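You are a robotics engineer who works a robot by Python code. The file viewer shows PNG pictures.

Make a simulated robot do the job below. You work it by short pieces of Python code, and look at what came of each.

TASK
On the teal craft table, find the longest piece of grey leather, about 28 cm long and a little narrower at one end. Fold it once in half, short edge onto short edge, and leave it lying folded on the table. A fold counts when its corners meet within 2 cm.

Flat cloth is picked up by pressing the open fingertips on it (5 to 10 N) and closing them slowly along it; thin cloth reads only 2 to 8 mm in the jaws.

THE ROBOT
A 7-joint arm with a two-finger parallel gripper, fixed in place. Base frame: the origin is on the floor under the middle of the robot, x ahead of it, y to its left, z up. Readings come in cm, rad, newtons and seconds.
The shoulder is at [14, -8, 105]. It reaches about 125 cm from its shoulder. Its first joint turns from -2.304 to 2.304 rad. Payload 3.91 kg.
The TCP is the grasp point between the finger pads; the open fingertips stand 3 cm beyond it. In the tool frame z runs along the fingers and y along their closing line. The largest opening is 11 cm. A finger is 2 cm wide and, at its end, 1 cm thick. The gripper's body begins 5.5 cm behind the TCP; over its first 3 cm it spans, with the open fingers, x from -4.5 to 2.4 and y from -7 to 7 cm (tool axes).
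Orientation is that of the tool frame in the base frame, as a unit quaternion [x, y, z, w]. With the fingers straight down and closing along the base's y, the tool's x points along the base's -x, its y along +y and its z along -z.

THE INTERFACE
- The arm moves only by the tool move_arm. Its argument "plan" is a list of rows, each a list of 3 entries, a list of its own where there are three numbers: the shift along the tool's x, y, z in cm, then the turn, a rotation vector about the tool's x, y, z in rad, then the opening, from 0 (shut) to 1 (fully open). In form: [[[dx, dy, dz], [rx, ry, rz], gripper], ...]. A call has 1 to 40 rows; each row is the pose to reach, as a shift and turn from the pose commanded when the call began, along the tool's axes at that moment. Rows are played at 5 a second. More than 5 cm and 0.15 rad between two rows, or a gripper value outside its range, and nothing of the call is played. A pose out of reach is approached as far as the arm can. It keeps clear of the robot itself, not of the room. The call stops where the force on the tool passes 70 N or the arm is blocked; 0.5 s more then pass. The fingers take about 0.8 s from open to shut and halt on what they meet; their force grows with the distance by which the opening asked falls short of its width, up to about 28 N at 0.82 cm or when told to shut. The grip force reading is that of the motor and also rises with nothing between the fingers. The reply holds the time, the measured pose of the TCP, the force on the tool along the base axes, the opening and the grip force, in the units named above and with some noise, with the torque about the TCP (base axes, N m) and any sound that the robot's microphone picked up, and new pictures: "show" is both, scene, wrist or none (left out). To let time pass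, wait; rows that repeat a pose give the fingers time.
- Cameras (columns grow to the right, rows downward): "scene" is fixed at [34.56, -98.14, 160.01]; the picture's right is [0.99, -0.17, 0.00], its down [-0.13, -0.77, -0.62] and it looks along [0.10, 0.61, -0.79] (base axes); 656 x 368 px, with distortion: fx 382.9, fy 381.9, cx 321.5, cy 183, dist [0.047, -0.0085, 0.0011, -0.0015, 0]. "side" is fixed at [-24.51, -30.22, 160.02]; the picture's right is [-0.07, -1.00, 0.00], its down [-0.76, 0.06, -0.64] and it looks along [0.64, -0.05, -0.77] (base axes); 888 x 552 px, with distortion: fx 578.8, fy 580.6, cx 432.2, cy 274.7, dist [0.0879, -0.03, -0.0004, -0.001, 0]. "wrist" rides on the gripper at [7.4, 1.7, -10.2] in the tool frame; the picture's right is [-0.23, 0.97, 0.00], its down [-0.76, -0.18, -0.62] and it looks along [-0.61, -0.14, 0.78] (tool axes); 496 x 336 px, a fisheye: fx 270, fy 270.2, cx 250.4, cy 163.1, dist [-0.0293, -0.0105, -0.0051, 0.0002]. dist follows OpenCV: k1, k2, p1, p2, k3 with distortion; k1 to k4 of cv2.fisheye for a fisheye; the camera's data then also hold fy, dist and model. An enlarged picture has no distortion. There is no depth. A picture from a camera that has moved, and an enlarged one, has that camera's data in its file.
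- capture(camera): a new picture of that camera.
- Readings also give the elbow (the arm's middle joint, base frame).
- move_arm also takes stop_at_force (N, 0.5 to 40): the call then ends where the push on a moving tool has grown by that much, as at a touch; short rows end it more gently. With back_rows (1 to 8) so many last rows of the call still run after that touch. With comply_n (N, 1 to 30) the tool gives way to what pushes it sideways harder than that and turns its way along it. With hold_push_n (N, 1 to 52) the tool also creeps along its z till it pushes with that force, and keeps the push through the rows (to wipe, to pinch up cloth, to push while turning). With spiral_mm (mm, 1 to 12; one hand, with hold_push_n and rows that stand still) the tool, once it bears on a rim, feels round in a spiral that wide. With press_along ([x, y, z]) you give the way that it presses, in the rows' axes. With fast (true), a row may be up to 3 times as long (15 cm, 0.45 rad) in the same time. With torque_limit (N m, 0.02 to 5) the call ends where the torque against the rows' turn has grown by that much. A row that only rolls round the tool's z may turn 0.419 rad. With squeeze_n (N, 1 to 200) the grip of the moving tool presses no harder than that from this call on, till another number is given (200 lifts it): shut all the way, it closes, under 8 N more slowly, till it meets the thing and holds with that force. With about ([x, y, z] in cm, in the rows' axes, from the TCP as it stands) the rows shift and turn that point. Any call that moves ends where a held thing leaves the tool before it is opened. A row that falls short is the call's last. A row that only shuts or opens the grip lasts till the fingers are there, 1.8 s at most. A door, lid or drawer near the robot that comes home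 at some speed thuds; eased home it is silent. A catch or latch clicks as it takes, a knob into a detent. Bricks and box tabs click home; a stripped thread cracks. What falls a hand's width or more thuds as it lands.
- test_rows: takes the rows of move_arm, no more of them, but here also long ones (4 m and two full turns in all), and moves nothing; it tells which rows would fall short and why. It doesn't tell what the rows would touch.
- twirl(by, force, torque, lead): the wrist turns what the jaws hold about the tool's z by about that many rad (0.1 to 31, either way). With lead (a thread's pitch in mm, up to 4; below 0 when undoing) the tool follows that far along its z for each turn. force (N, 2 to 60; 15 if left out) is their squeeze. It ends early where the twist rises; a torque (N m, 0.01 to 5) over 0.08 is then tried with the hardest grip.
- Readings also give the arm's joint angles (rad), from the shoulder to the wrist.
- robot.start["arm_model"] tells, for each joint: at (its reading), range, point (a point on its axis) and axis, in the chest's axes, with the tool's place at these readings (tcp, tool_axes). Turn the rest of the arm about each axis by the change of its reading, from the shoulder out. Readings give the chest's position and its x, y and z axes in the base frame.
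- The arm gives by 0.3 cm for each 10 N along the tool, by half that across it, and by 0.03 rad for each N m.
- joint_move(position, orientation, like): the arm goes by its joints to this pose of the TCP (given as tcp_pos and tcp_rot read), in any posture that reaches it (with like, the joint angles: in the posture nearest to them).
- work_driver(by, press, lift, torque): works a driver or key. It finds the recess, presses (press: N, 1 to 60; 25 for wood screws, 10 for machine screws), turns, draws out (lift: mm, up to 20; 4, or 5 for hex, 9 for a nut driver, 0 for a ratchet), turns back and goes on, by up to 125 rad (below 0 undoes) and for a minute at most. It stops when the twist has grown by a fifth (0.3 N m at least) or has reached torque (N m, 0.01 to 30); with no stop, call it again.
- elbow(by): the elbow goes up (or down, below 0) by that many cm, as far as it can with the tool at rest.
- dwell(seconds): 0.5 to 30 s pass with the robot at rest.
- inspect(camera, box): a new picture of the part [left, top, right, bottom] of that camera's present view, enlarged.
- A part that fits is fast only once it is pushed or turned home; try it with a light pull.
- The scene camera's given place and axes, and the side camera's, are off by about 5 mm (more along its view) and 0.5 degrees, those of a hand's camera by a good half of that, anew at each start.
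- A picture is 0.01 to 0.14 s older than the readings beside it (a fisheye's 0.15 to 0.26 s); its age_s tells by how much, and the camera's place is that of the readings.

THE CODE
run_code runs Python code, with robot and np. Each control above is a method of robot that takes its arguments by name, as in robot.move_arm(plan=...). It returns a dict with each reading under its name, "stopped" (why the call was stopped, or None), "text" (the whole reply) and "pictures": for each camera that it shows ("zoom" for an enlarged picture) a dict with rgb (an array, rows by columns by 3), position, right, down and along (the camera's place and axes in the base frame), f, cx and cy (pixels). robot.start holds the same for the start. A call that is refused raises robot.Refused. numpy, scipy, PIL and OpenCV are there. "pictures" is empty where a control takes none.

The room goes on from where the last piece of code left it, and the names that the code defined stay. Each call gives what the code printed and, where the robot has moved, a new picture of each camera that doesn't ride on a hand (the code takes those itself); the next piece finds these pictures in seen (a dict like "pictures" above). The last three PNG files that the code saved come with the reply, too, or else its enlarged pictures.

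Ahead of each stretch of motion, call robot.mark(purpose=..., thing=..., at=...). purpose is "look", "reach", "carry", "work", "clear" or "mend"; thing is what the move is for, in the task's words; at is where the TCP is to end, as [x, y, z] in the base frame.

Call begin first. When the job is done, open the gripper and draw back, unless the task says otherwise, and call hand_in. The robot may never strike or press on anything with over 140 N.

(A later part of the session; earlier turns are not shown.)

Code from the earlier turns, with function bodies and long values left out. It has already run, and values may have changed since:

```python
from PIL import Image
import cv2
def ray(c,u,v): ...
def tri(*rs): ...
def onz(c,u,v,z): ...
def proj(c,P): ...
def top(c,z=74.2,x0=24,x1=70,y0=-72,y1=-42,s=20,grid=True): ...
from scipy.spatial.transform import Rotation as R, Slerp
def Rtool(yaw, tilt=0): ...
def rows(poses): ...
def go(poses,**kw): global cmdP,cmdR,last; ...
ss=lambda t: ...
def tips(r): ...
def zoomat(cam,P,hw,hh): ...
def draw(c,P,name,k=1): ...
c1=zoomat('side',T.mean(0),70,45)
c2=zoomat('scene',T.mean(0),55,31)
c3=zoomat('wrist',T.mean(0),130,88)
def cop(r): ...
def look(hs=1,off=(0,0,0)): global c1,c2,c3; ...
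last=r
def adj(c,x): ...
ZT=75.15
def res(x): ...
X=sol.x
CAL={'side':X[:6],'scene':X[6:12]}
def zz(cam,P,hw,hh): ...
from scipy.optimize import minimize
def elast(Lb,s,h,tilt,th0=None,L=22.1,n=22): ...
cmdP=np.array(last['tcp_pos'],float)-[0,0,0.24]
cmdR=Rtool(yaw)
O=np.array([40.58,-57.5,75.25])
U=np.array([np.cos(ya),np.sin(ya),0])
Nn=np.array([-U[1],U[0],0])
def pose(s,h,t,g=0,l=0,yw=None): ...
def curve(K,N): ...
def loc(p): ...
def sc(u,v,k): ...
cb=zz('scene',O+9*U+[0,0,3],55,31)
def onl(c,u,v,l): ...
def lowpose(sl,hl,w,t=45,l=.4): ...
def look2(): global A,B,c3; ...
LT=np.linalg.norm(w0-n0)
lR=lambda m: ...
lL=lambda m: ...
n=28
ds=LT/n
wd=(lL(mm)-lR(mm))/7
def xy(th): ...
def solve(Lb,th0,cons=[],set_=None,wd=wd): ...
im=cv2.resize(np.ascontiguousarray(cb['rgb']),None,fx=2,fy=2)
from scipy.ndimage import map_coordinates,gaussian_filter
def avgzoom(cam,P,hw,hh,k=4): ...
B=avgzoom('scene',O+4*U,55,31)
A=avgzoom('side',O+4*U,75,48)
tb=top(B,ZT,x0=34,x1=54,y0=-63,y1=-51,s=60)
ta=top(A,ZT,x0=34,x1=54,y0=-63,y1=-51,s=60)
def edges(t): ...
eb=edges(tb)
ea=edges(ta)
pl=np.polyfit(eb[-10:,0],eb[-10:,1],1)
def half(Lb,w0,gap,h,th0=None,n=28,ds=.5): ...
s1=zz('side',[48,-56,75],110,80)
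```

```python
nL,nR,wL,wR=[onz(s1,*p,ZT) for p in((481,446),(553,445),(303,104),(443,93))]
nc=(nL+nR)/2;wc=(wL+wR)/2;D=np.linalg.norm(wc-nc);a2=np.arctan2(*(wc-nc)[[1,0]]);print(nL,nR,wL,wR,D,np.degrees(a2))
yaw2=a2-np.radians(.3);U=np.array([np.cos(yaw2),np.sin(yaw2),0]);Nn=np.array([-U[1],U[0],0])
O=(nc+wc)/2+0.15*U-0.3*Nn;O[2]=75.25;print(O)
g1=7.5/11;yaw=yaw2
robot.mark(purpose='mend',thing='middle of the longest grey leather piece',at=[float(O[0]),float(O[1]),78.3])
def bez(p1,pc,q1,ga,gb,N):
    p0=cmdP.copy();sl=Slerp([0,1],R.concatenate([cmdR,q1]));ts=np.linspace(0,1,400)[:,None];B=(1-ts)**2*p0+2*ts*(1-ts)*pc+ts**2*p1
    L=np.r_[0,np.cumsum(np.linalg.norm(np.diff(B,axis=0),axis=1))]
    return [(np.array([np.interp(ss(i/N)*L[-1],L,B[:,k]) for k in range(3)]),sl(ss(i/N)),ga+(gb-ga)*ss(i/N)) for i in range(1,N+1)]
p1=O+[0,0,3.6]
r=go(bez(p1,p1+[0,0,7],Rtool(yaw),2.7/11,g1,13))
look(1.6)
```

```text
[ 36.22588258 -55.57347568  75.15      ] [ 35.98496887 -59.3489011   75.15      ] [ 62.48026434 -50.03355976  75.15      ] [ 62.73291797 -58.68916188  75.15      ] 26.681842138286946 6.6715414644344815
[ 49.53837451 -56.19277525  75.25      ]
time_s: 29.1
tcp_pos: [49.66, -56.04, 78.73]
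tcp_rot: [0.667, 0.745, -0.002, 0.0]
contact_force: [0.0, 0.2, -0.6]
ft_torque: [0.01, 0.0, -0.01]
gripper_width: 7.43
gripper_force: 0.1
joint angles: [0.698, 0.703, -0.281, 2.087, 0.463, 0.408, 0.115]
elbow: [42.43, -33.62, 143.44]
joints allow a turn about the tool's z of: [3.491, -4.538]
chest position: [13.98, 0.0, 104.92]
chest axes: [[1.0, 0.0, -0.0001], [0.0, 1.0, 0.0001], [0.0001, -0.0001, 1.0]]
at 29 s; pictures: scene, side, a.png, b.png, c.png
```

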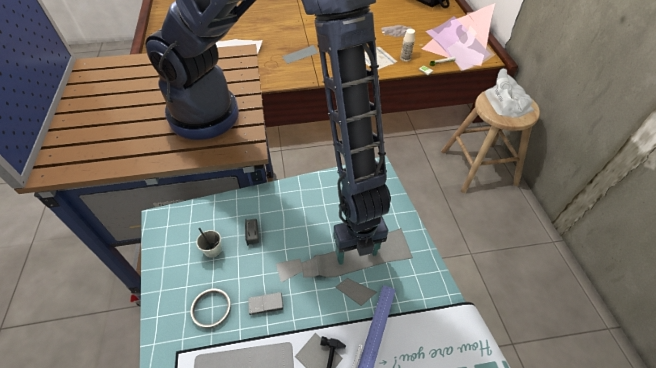

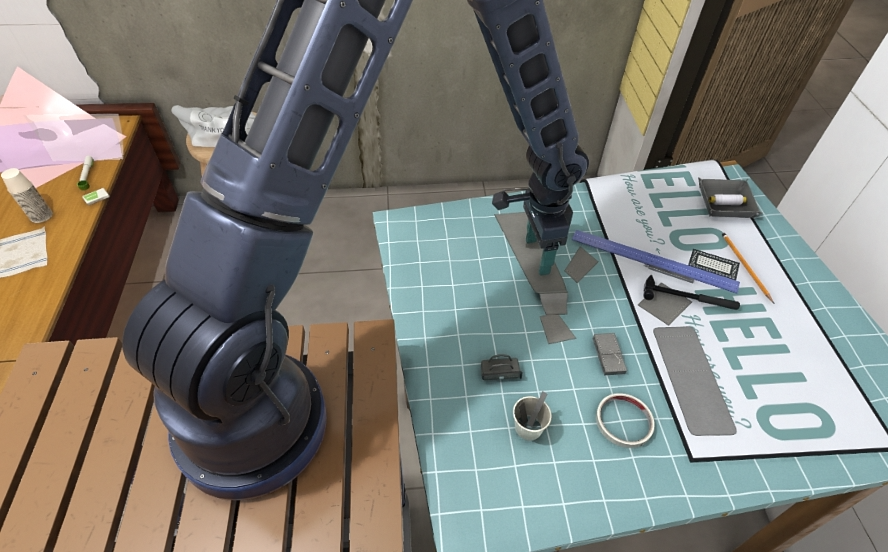

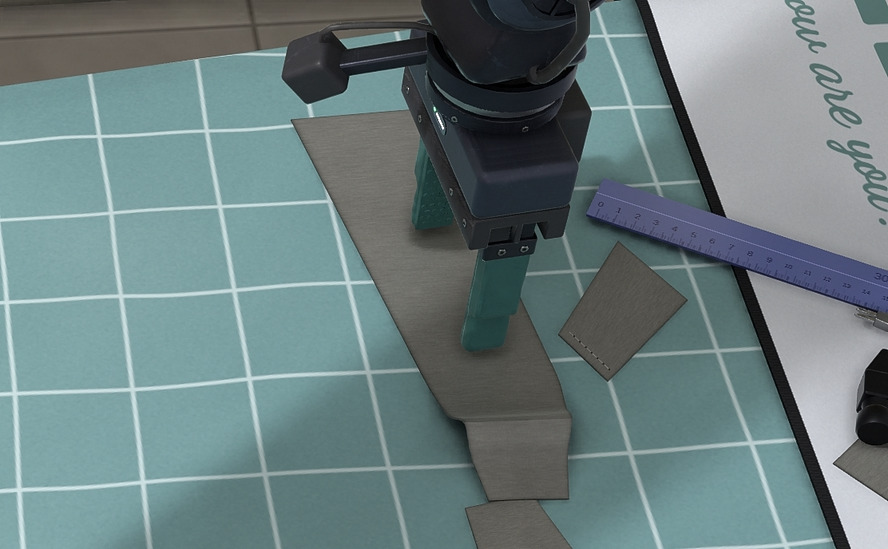

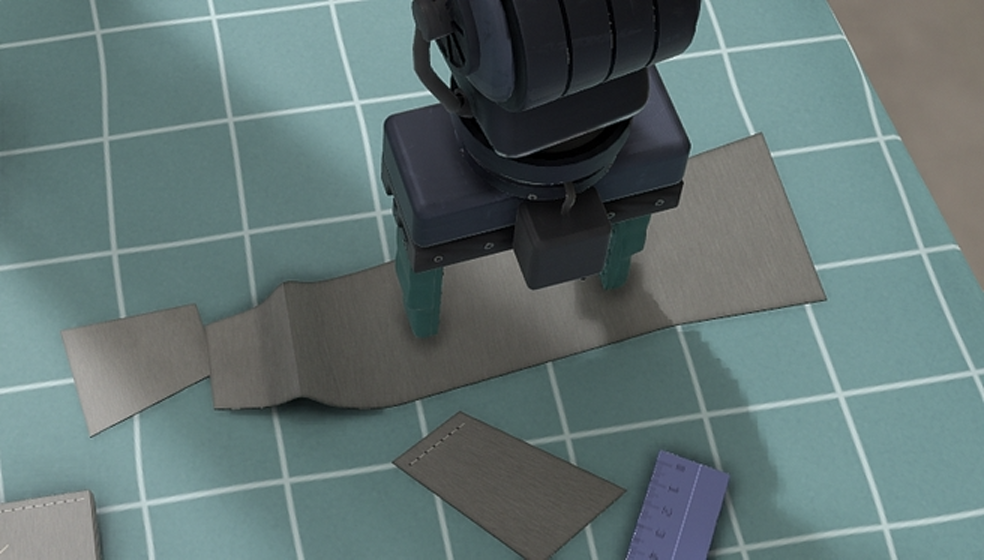

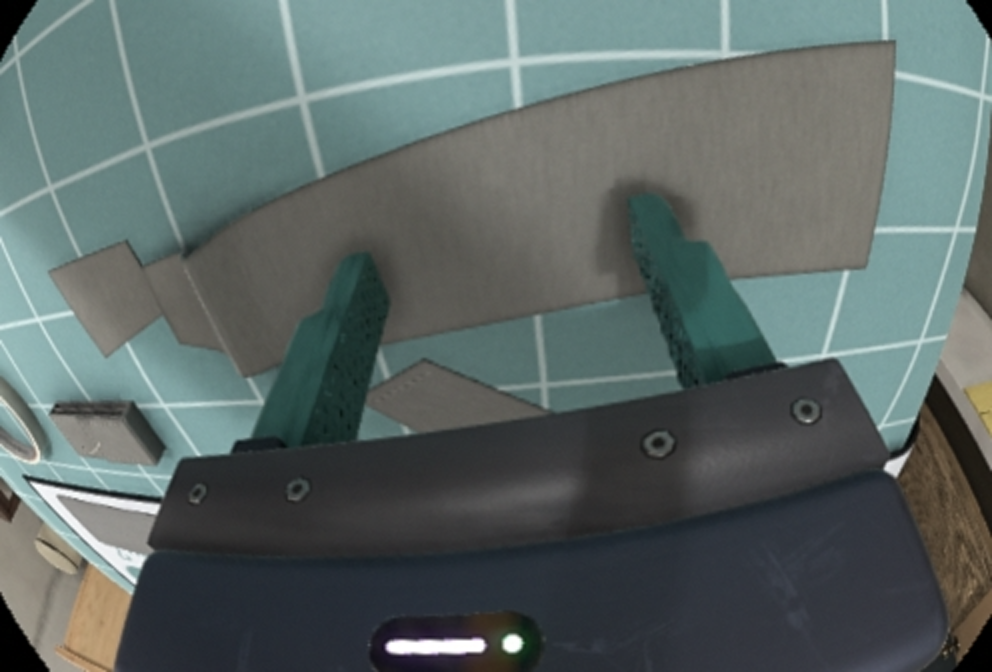

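```python
for k,p in dict(nL=(143,266),nR=(180,342),wL=(895,41),wR=(866,268)).items():print(k,loc(onz(c3,*sc(*p,2),ZT)),loc(onz(adj(c3,X[12:]),*sc(*p,2),ZT)),loc(globals()[k]))
print(loc(tips(last).mean(0)))
```

```text
nL [-12.62   2.34  -0.1 ] [-12.98   2.24  -0.1 ] [-13.16   2.09  -0.1 ]
nR [-13.1  -1.2  -0.1] [-13.48  -1.4   -0.1 ] [-13.82  -1.63  -0.1 ]
wL [13.37  4.79 -0.1 ] [13.69  4.73 -0.1 ] [13.55  4.68 -0.1 ]
wR [12.79 -3.61 -0.1 ] [13.1 -3.9 -0.1] [12.84 -3.95 -0.1 ]
[0.13 0.13 0.48]
at 29 s; pictures: none, as the robot has not moved
```

```python
robot.mark(purpose='work',thing='middle of the longest grey leather piece: pinch the fold line',at=[float(O[0]),float(O[1]),80.3])
plan=[[[0,.1,.35],[0,0,0],g1]]*5+[[[0,.1,.35],[0,0,0],float(g/11)] for g in np.linspace(7.5,4.8,7)[1:]]
r=robot.move_arm(plan=plan,hold_push_n=8);last=r;print(r['text']);cop(r);look(1.4)
```

```text
time_s: 32.6
tcp_pos: [49.86, -55.98, 78.22]
tcp_rot: [0.666, 0.746, -0.001, 0.0]
contact_force: [2.0, -1.6, 9.2]
mean force: [-0.19, 0.78, 7.67]
ft_torque: [-0.03, 0.02, 0.05]
gripper_width: 4.8
gripper_force: 0.5
joint angles: [0.705, 0.714, -0.272, 2.084, 0.468, 0.4, 0.11]
elbow: [42.65, -34.11, 142.91]
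joints allow a turn about the tool's z of: [3.491, -4.538]
chest position: [13.97, 0.01, 104.92]
chest axes: [[1.0, 0.0, 0.0001], [0.0, 1.0, 0.0], [-0.0001, 0.0, 1.0]]
cop x,y -0.8695652173913043 0.19565217391304354
at 33 s; pictures: scene, side, a.png, b.png, c.png
```

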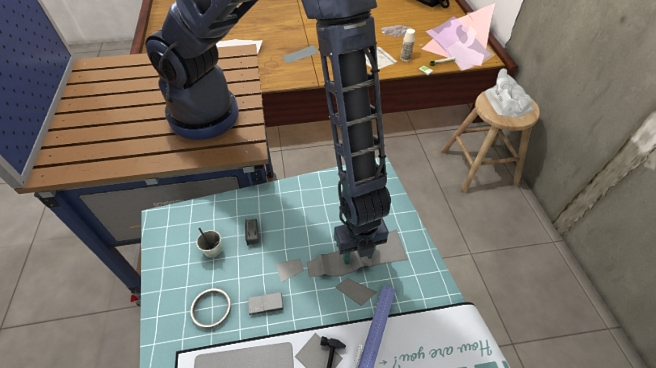

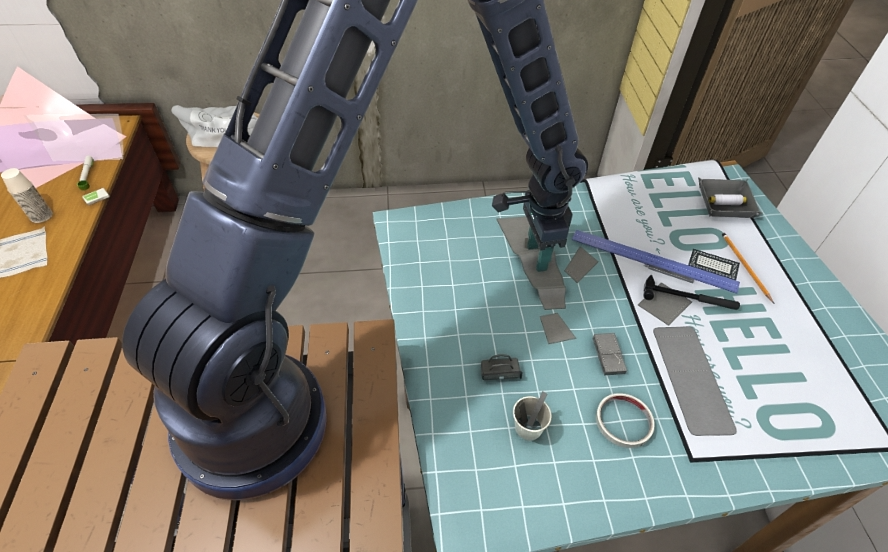

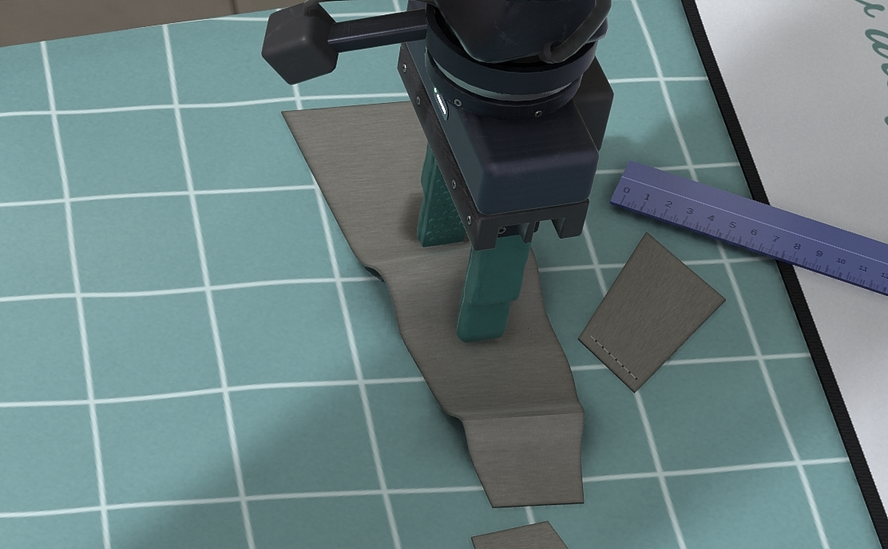

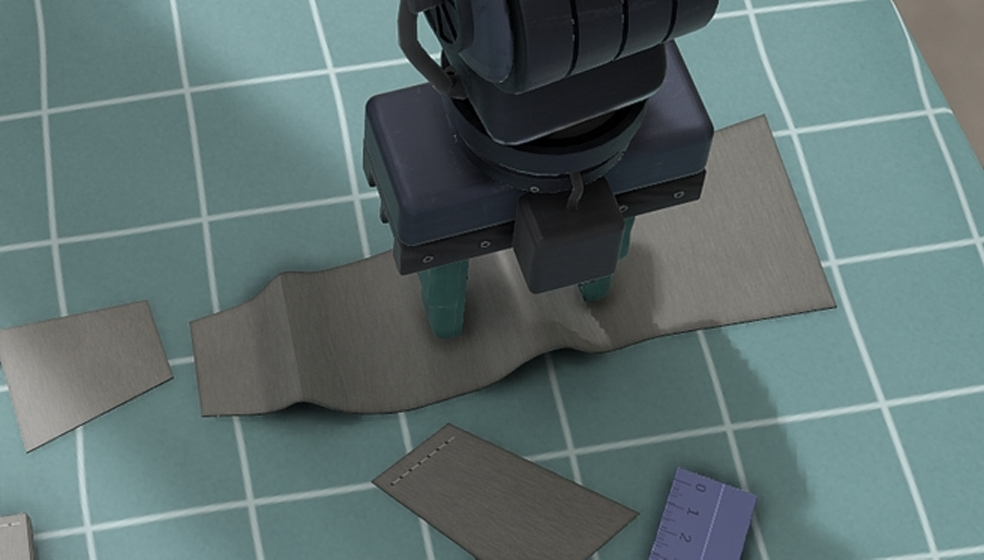

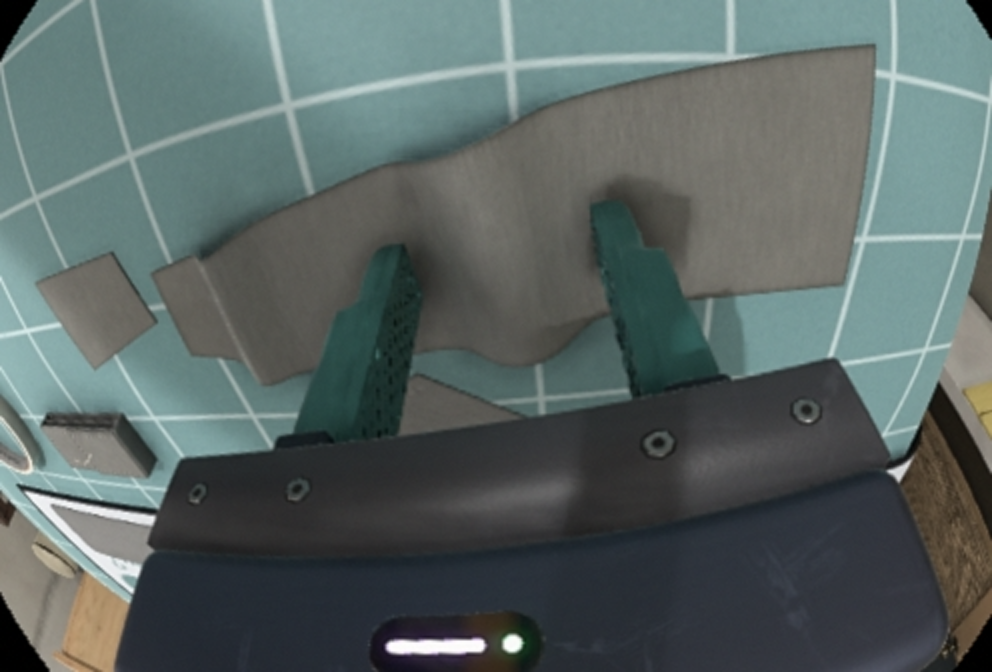

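```python
A=adj(c1,CAL['side']);B=adj(c2,CAL['scene']);W=adj(c3,X[12:])
for k,p in dict(nL=(151,273),nR=(190,354),wL=(875,44),wR=(845,284)).items():print(k,loc(onz(W,*sc(*p,2),ZT)))
for k,p in dict(nL=(493,507),nR=(583,502),wL=(282,112)).items():print(k,loc(onz(A,*p,ZT)),loc(globals()[k]))
print(loc(tips(last).mean(0)))
print('apexR',[loc(tri(ray(B,*sc(555,348,1.5)),ray(W,*sc(u,v,2)))[0]) for u,v in((520,366),(535,364))])
B2=avgzoom('scene',O,55,31);draw(B2,None,'b.png',2)
```

```text
nL [-12.     1.98  -0.1 ]
nR [-12.56  -1.78  -0.1 ]
wL [12.56  4.6  -0.1 ]
wR [11.98 -4.1  -0.1 ]
nL [-12.13   2.01  -0.1 ] [-13.16   2.09  -0.1 ]
nR [-12.59  -1.75  -0.1 ] [-13.82  -1.63  -0.1 ]
wL [12.21  4.59 -0.1 ] [13.55  4.68 -0.1 ]
[ 0.34  0.17 -0.03]
apexR [array([ 0.18, -3.47,  1.67]), array([ 0.41, -3.49,  1.59])]
at 33 s; pictures: b.png
```

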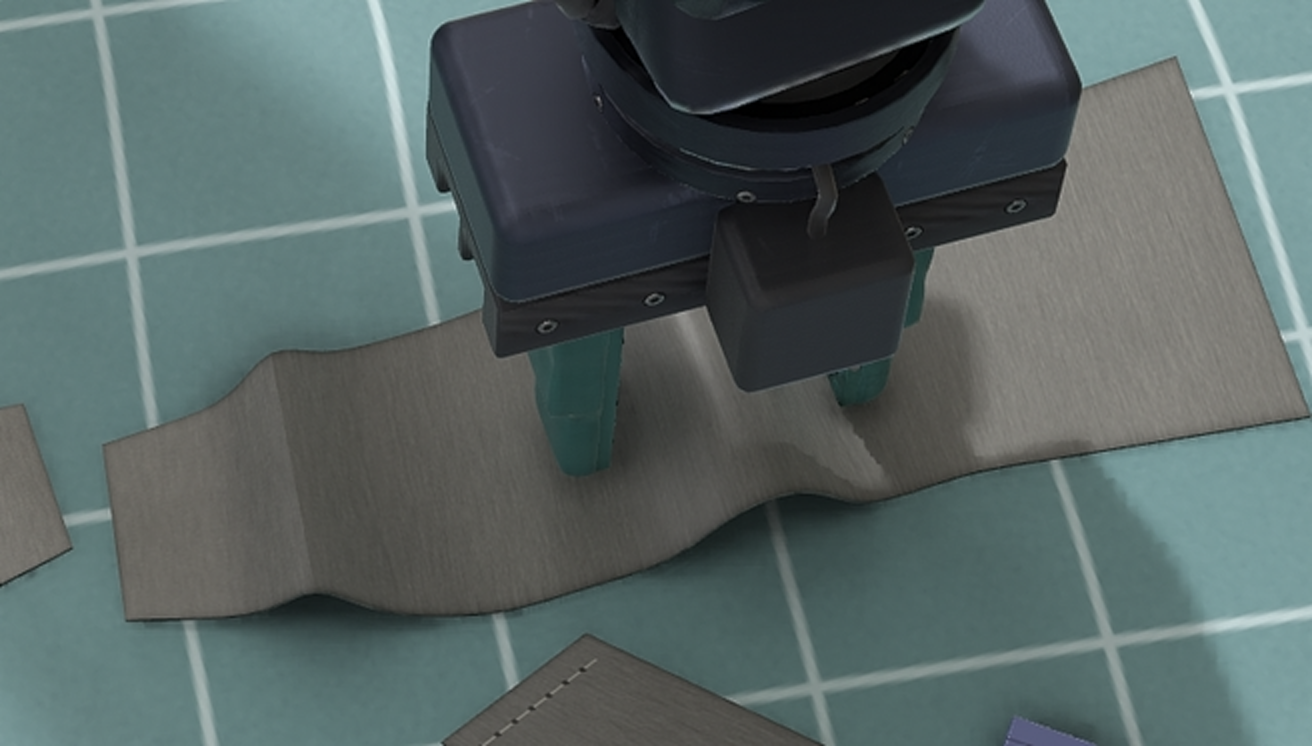

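```python
sch=[(4.35,0),(3.9,0),(3.45,0),(3.0,0.05),(2.55,0.25),(2.1,0.5),(1.65,0.75),(1.25,1.0),(0,1.2),(0,1.45)]
r=robot.move_arm(plan=[[[0,0,-h],[0,0,0],g/11] for g,h in sch]);last=r;print(r['text']);look(1.4)
```

```text
time_s: 36.1
tcp_pos: [49.78, -56.16, 79.39]
tcp_rot: [0.668, 0.744, 0.0, 0.0]
contact_force: [0.5, 0.1, -0.4]
ft_torque: [0.03, 0.0, 0.02]
gripper_width: 1.0
gripper_force: 26.4
joint angles: [0.693, 0.695, -0.286, 2.087, 0.461, 0.419, 0.122]
elbow: [42.12, -33.24, 143.63]
joints allow a turn about the tool's z of: [3.491, -4.538]
chest position: [13.98, 0.0, 104.92]
chest axes: [[1.0, 0.0, 0.0], [0.0, 1.0, 0.0001], [0.0, -0.0001, 1.0]]
at 36 s; pictures: scene, side, a.png, b.png, c.png
```

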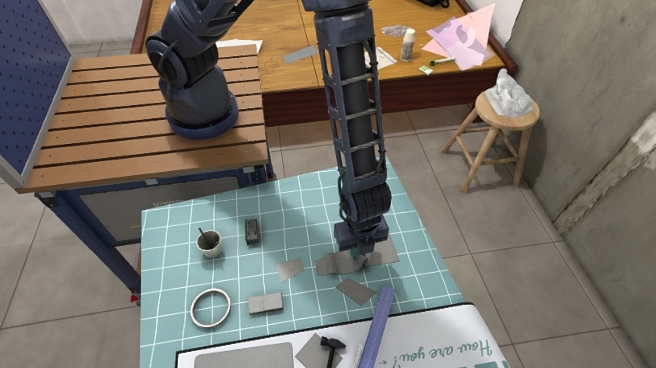

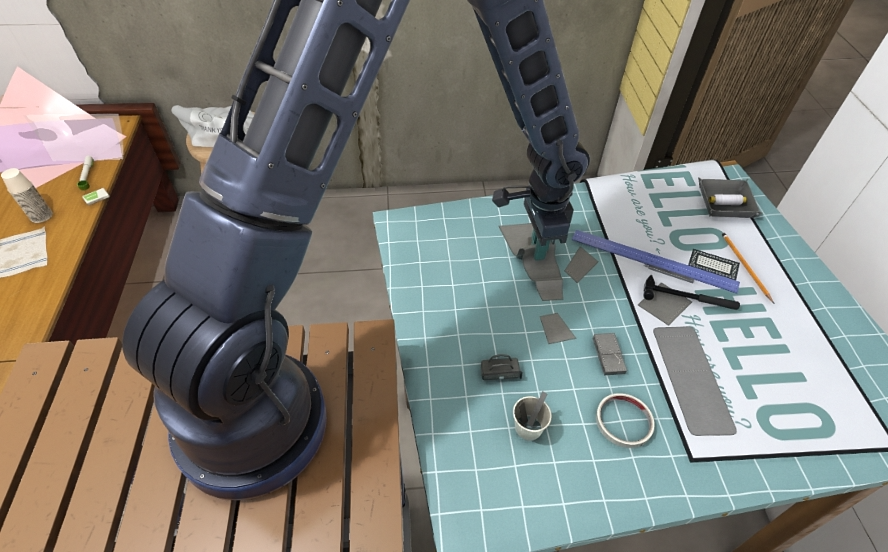

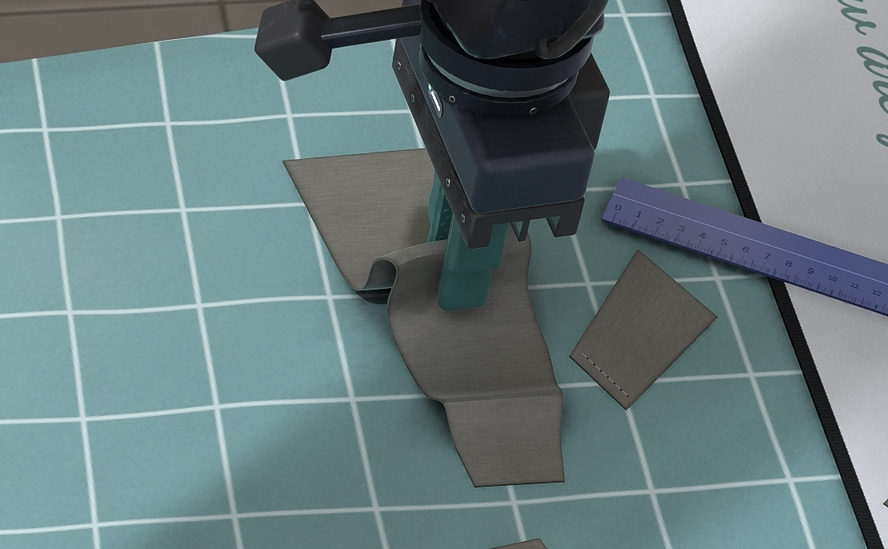

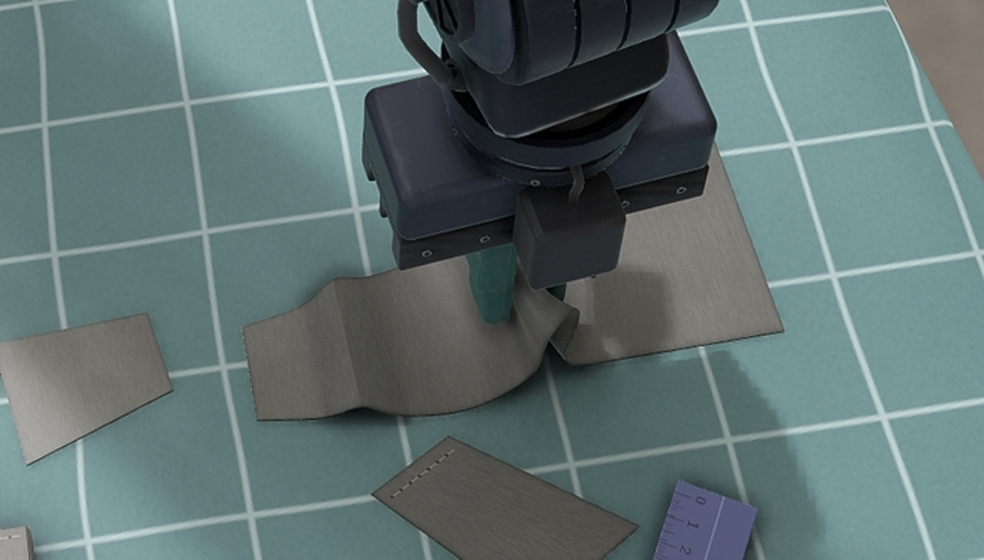

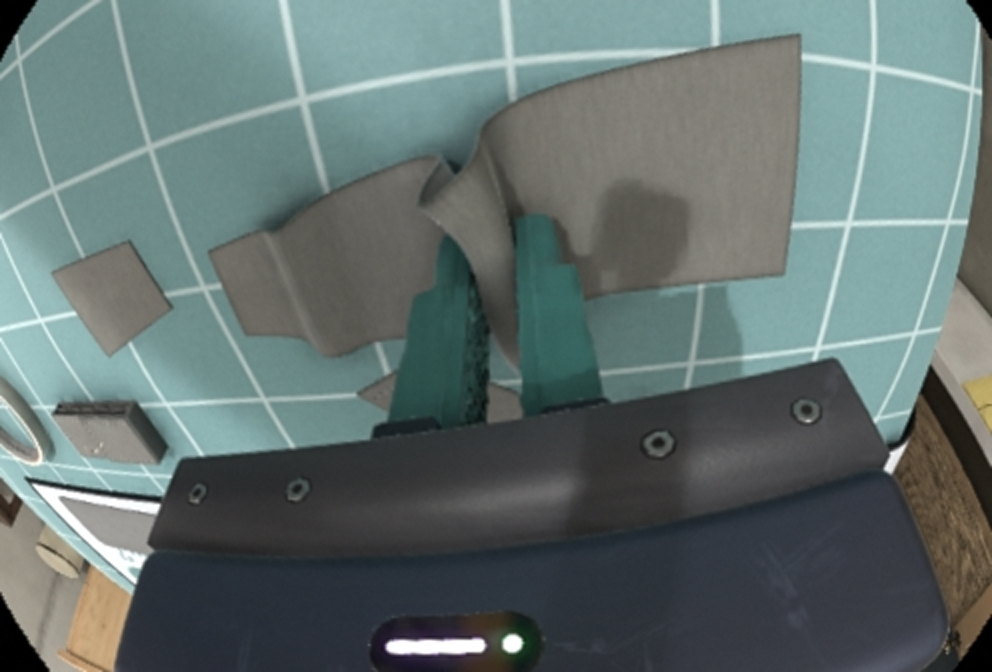

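```python
T=tips(last).mean(0)
B2=avgzoom('scene',T,55,31);draw(B2,None,'b.png',2)
A2=avgzoom('side',T,70,45);Image.fromarray(A2['rgb'][120:460,220:660]).resize((1100,850),Image.LANCZOS).save('a.png')
W2=zoomat('wrist',T,75,75);draw(W2,None,'c.png',2)
print(robot.capture(camera='wrist')['text'])
```

```text
taken
at 36 s; pictures: b.png, a.png, c.png
```

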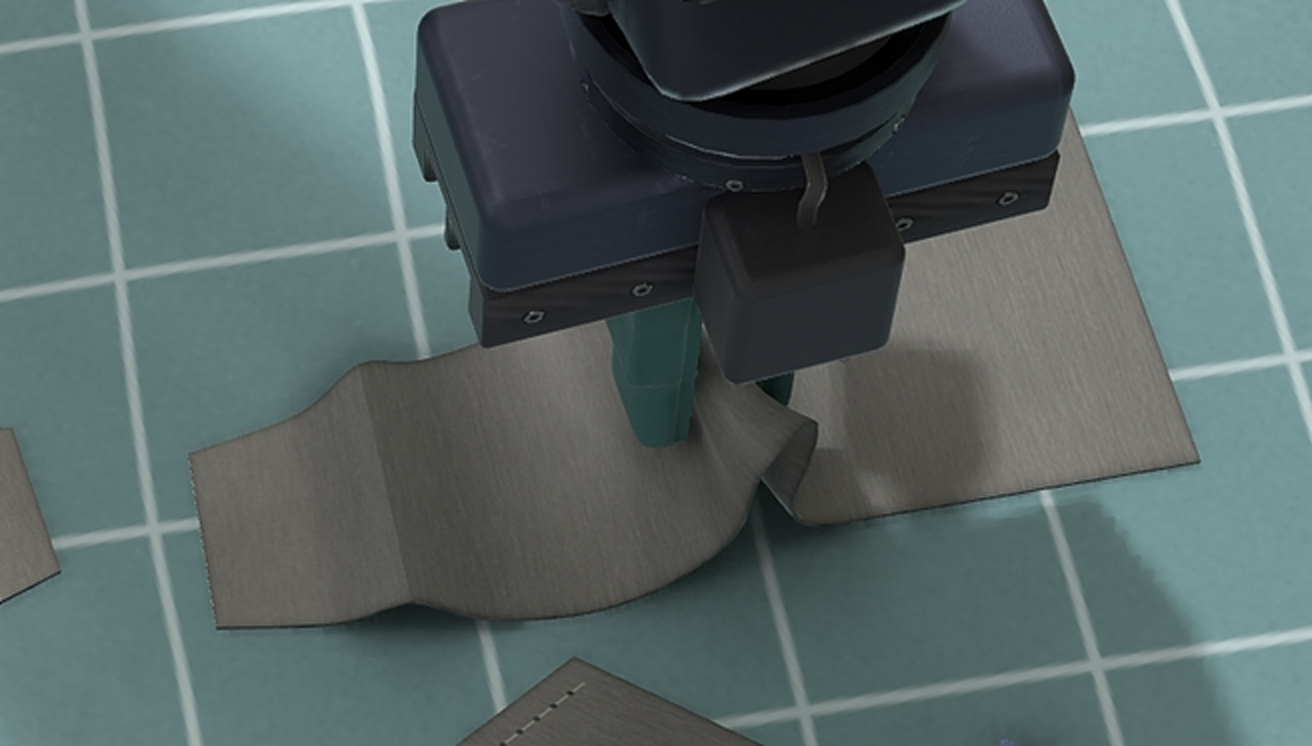

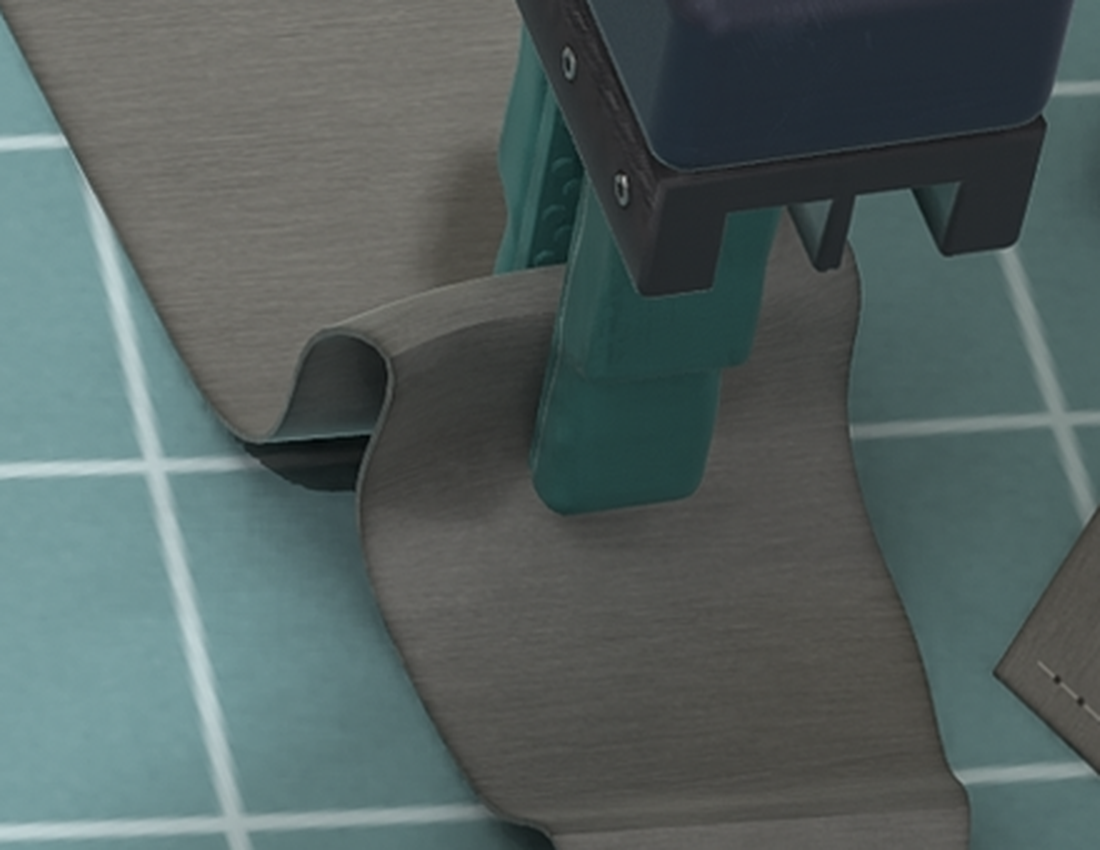

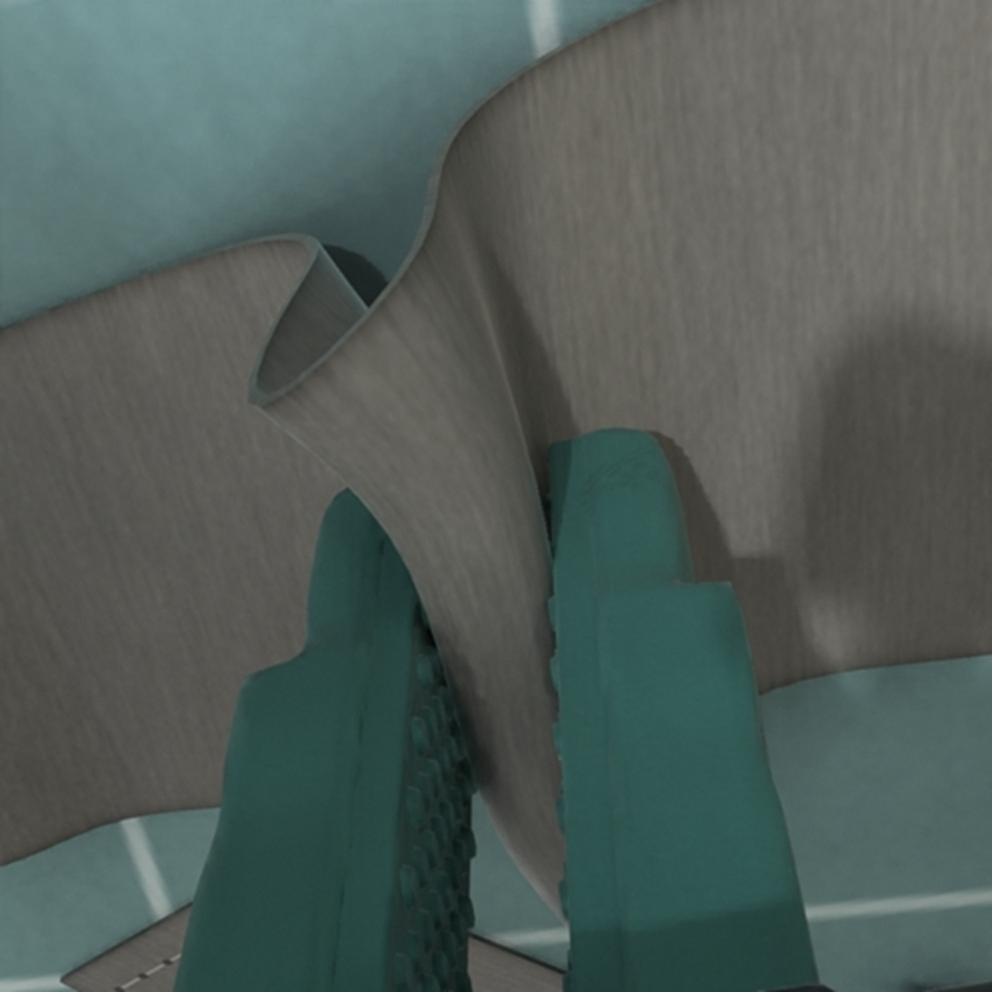

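```python
cmdP=np.array(last['tcp_pos'],float);cmdR=Rtool(yaw)
robot.mark(purpose='work',thing='longest grey leather piece: fold it in half',at=[float(v) for v in pose(7,1.8,46,0,2)[0]])
P=[pose(k[0],k[1],k[2],0,k[3]) for k in curve([(.25,1.15,0,0),(.6,6,12,.5),(1.5,10.3,34,1.3),(3.2,11.6,50,1.8),(4.6,10.8,58,2)],18)]
print(robot.test_rows(plan=rows(P+[pose(7,1.8,46,0,2)]))['text'])
r=go(P);look(1.8,(-2,0,-4))
```

```text
every row is in reach
time_s: 39.9
tcp_pos: [56.47, -53.35, 87.51]
tcp_rot: [0.585, 0.652, -0.36, -0.322]
contact_force: [0.4, 0.2, 0.4]
ft_torque: [0.0, -0.02, -0.01]
gripper_width: 0.99
gripper_force: 26.8
joint angles: [0.075, 1.023, -0.796, 1.737, -0.096, 1.279, 0.703]
elbow: [61.23, -14.75, 130.44]
joints allow a turn about the tool's z of: [3.316, -4.538]
chest position: [13.98, 0.0, 104.92]
chest axes: [[1.0, -0.0001, -0.0001], [0.0001, 1.0, 0.0001], [0.0001, -0.0001, 1.0]]
at 40 s; pictures: scene, side, a.png, b.png, c.png
```

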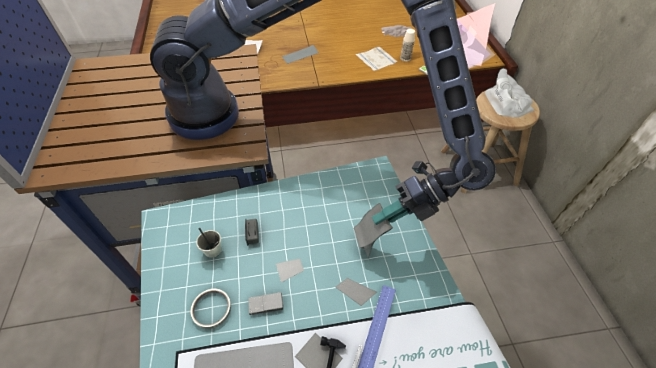

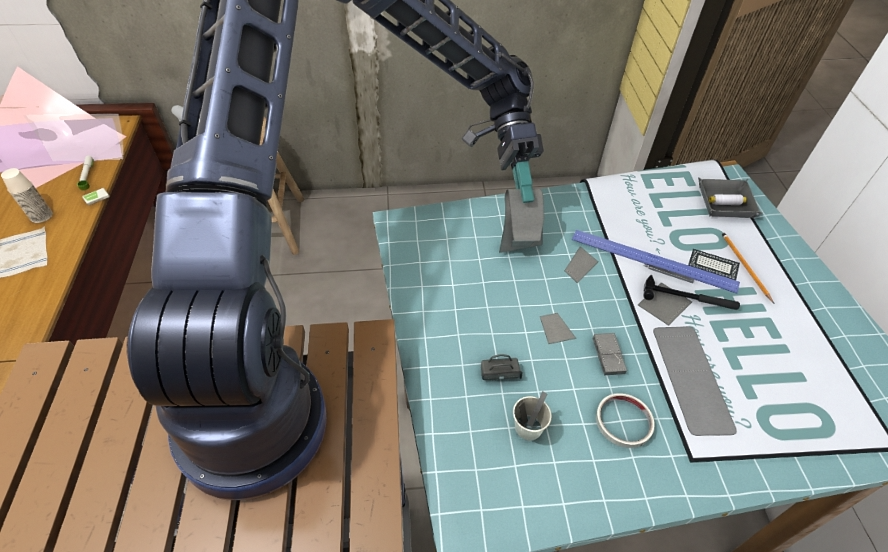

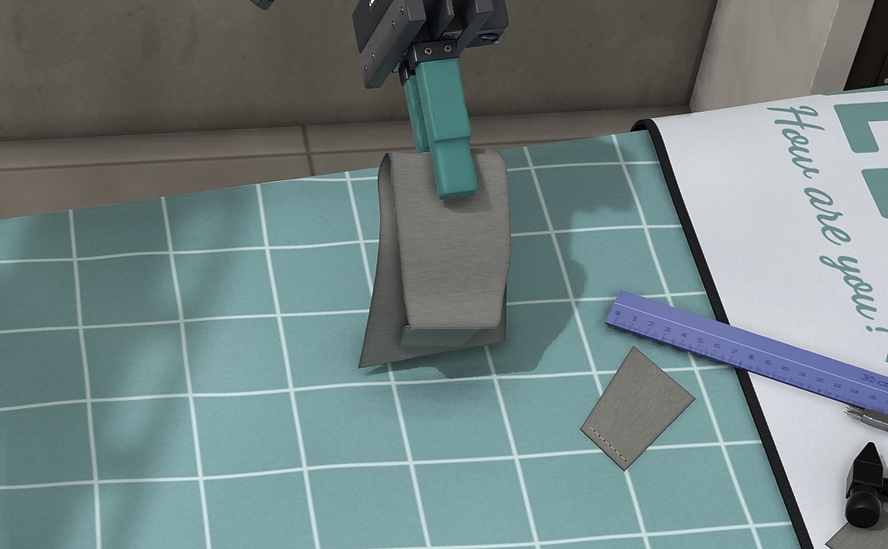

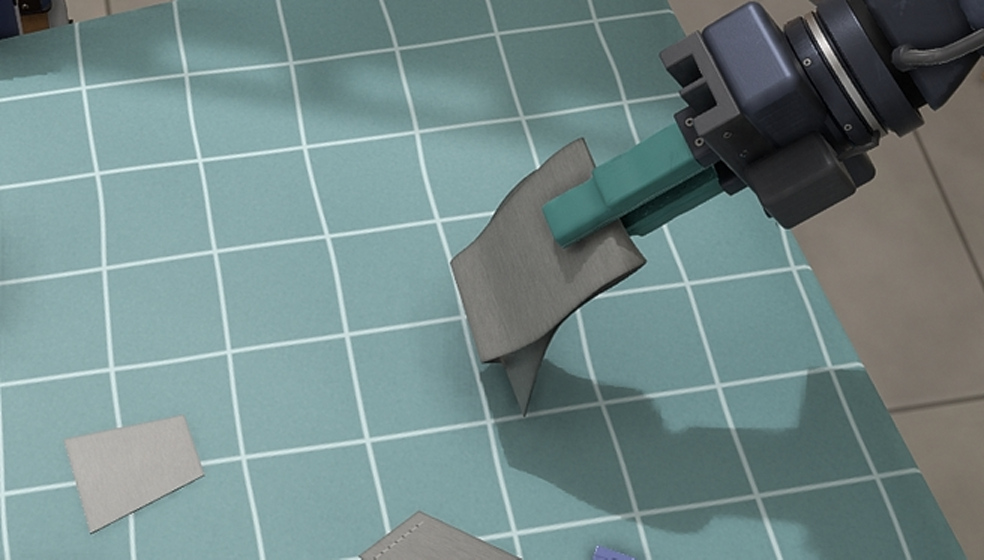

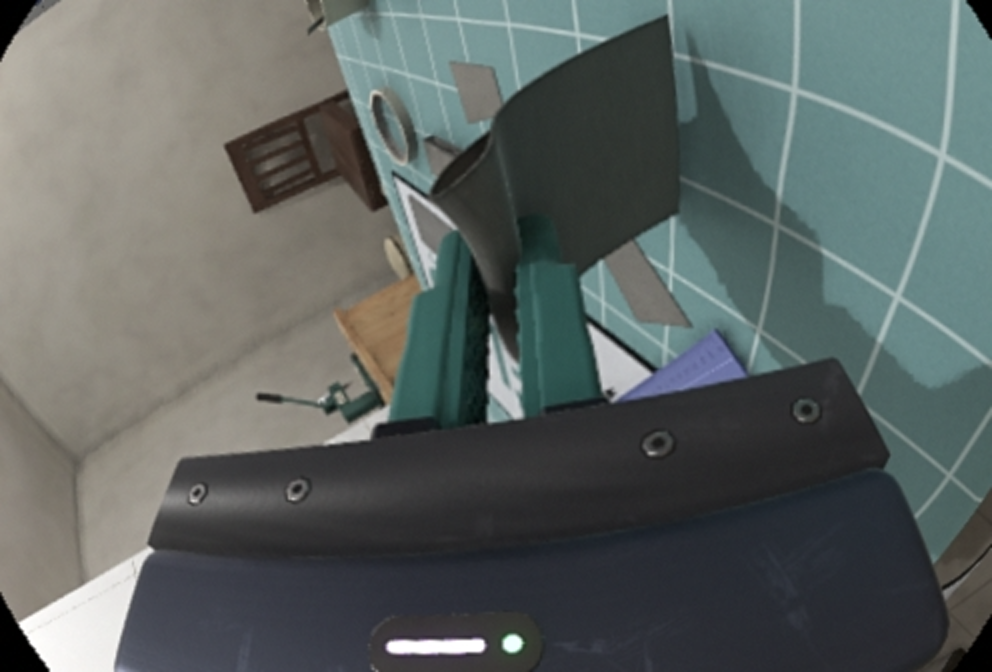

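```python
A=adj(c1,CAL['side']);B=adj(c2,CAL['scene']);W=adj(c3,X[12:])
def T_(*rs):p,e=tri(*rs);return loc(p),np.round(e,2)
print('wL',T_(ray(A,358,368),ray(W,*sc(667,14,2))))
print('wR',T_(ray(A,506,341),ray(W,*sc(679,211,2)),ray(B,*sc(525,417,1.5))))
print('humpL',T_(ray(A,408,327),ray(B,*sc(451,263,1.5))),'humpR',T_(ray(A,499,327),ray(B,*sc(483,361,1.5))))
print('tip',loc(tips(last).mean(0)))
```

```text
wL (array([2.19, 6.76, 0.72]), array([0.06, 0.06]))
wR (array([ 2.08, -1.91,  1.3 ]), array([0.01, 0.02, 0.01]))
humpL (array([0.37, 4.86, 5.56]), array([0.04, 0.04])) humpR (array([ 0.18, -0.32,  4.85]), array([0.08, 0.08]))
tip [ 4.67  2.06 10.66]
at 40 s; pictures: none, as the robot has not moved
```

```python
robot.mark(purpose='carry',thing='folded grey leather piece',at=[float(v) for v in pose(9.6,1.5,44,0,2)[0]])
P=[pose(k[0],k[1],k[2],0,2) for k in curve([(4.6,10.8,58),(6.2,9.4,60),(8,7,58),(9.1,4.2,52),(9.6,1.5,44)],14)]
r=go(P);look(1.2,(-4,0,0))
```

```text
time_s: 43.3
tcp_pos: [60.79, -52.89, 78.93]
tcp_rot: [0.62, 0.691, -0.279, -0.247]
contact_force: [1.1, 0.2, -0.4]
ft_torque: [-0.02, -0.01, -0.04]
gripper_width: 0.99
gripper_force: 26.0
joint angles: [0.141, 1.058, -0.679, 1.693, 0.061, 1.098, 0.721]
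elbow: [61.9, -17.56, 128.43]
joints allow a turn about the tool's z of: [3.142, -4.538]
chest position: [13.98, 0.0, 104.92]
chest axes: [[1.0, -0.0001, -0.0001], [0.0001, 1.0, 0.0001], [0.0001, -0.0001, 1.0]]
at 43 s; pictures: scene, side, a.png, b.png, c.png
```

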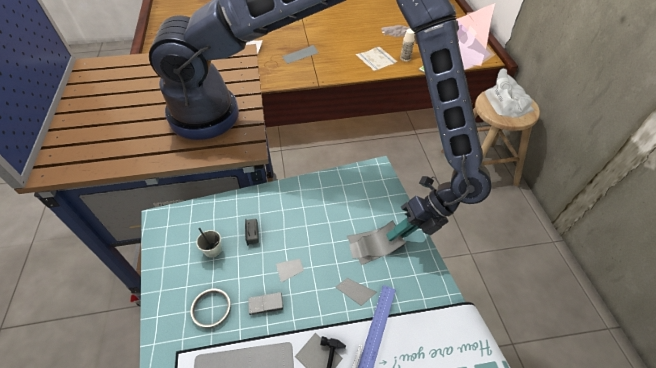

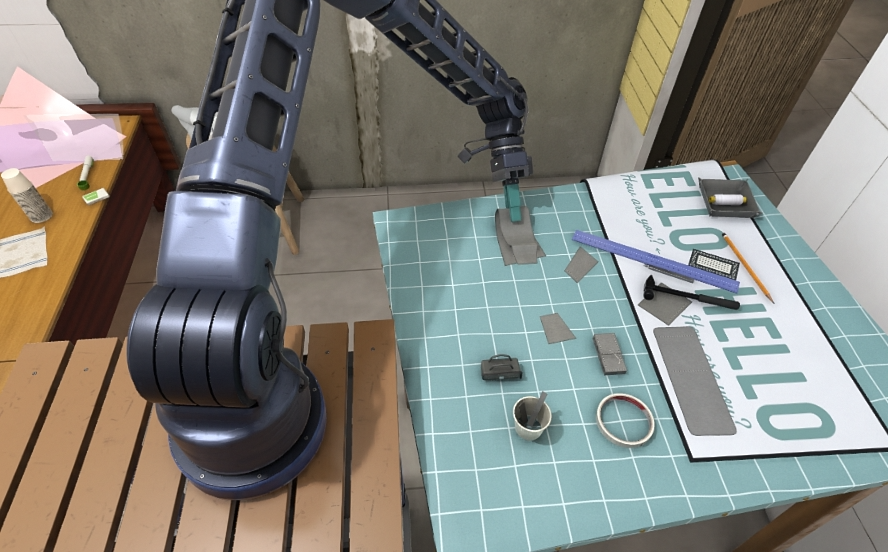

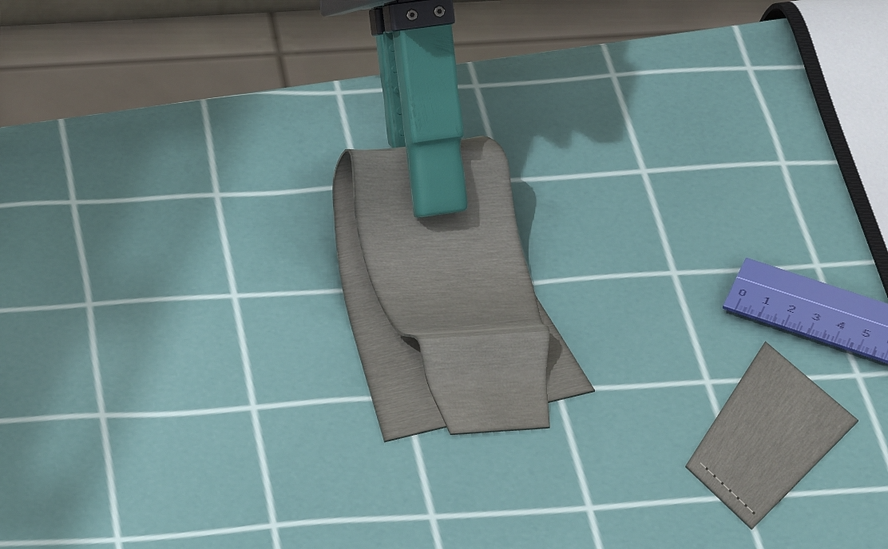

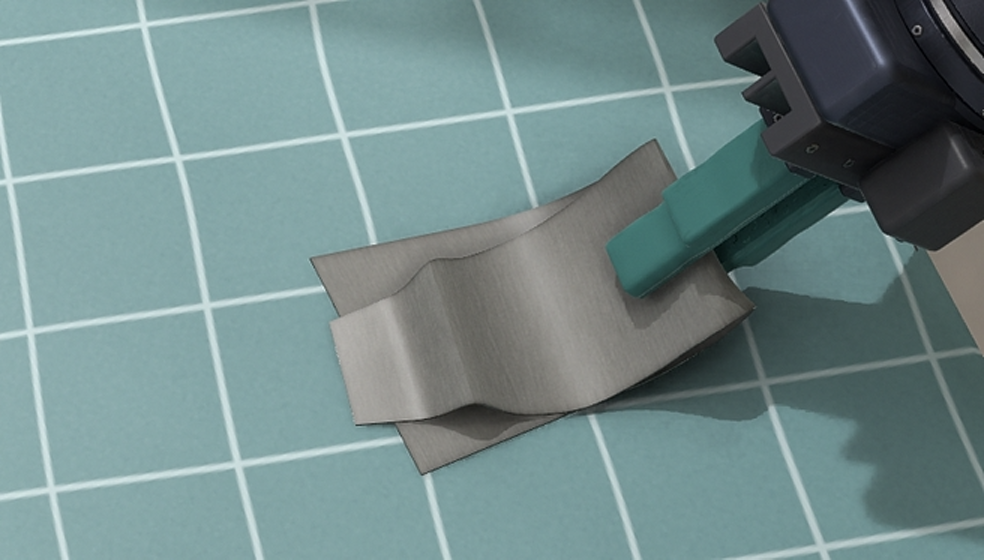

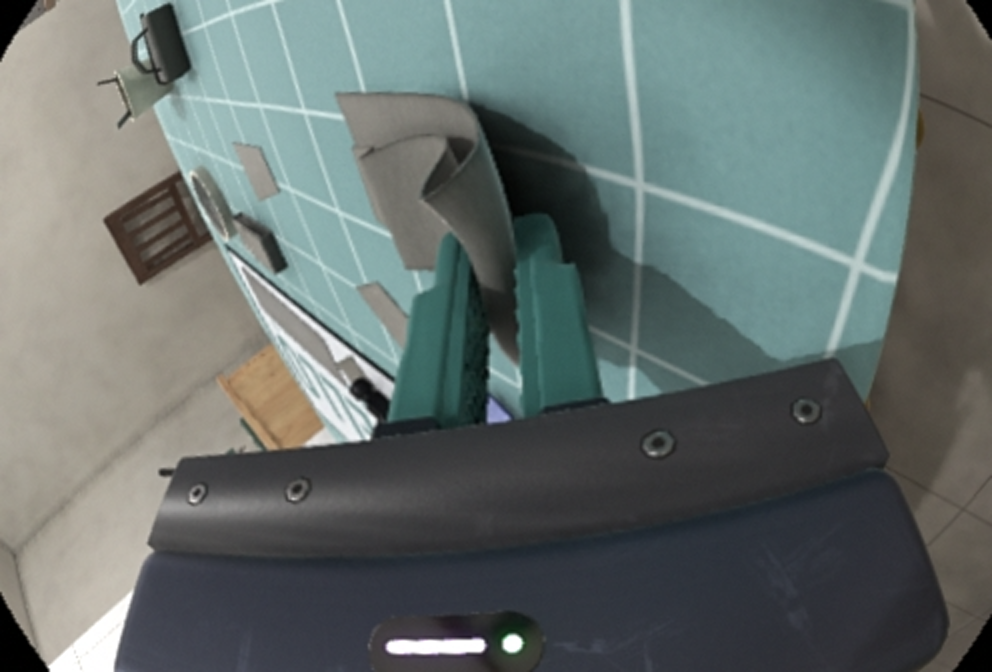

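```python
P=[lowpose(9.96+ds_,1.2,w,44,2) for w,ds_ in((1.3,0),(1.3,0),(1.7,0),(2.1,0),(2.5,0),(2.9,.05),(3.3,.1),(3.7,.2),(4.1,.3))]
robot.mark(purpose='clear',thing='folded grey leather piece',at=[float(v) for v in lowpose(17,8,4.1,30,2)[0]])
r=go(P);look(1.2,(-3,0,-1))
```

```text
time_s: 45.5
tcp_pos: [60.13, -53.04, 79.8]
tcp_rot: [0.62, 0.689, -0.278, -0.251]
contact_force: [-1.2, 0.0, 0.2]
ft_torque: [0.02, 0.02, -0.04]
gripper_width: 4.11
gripper_force: 0.1
joint angles: [0.14, 1.042, -0.688, 1.71, 0.052, 1.1, 0.714]
elbow: [61.5, -17.39, 129.43]
joints allow a turn about the tool's z of: [3.142, -4.538]
chest position: [13.98, 0.0, 104.92]
chest axes: [[1.0, -0.0001, -0.0001], [0.0001, 1.0, 0.0001], [0.0001, -0.0001, 1.0]]
at 46 s; pictures: scene, side, a.png, b.png, c.png
```

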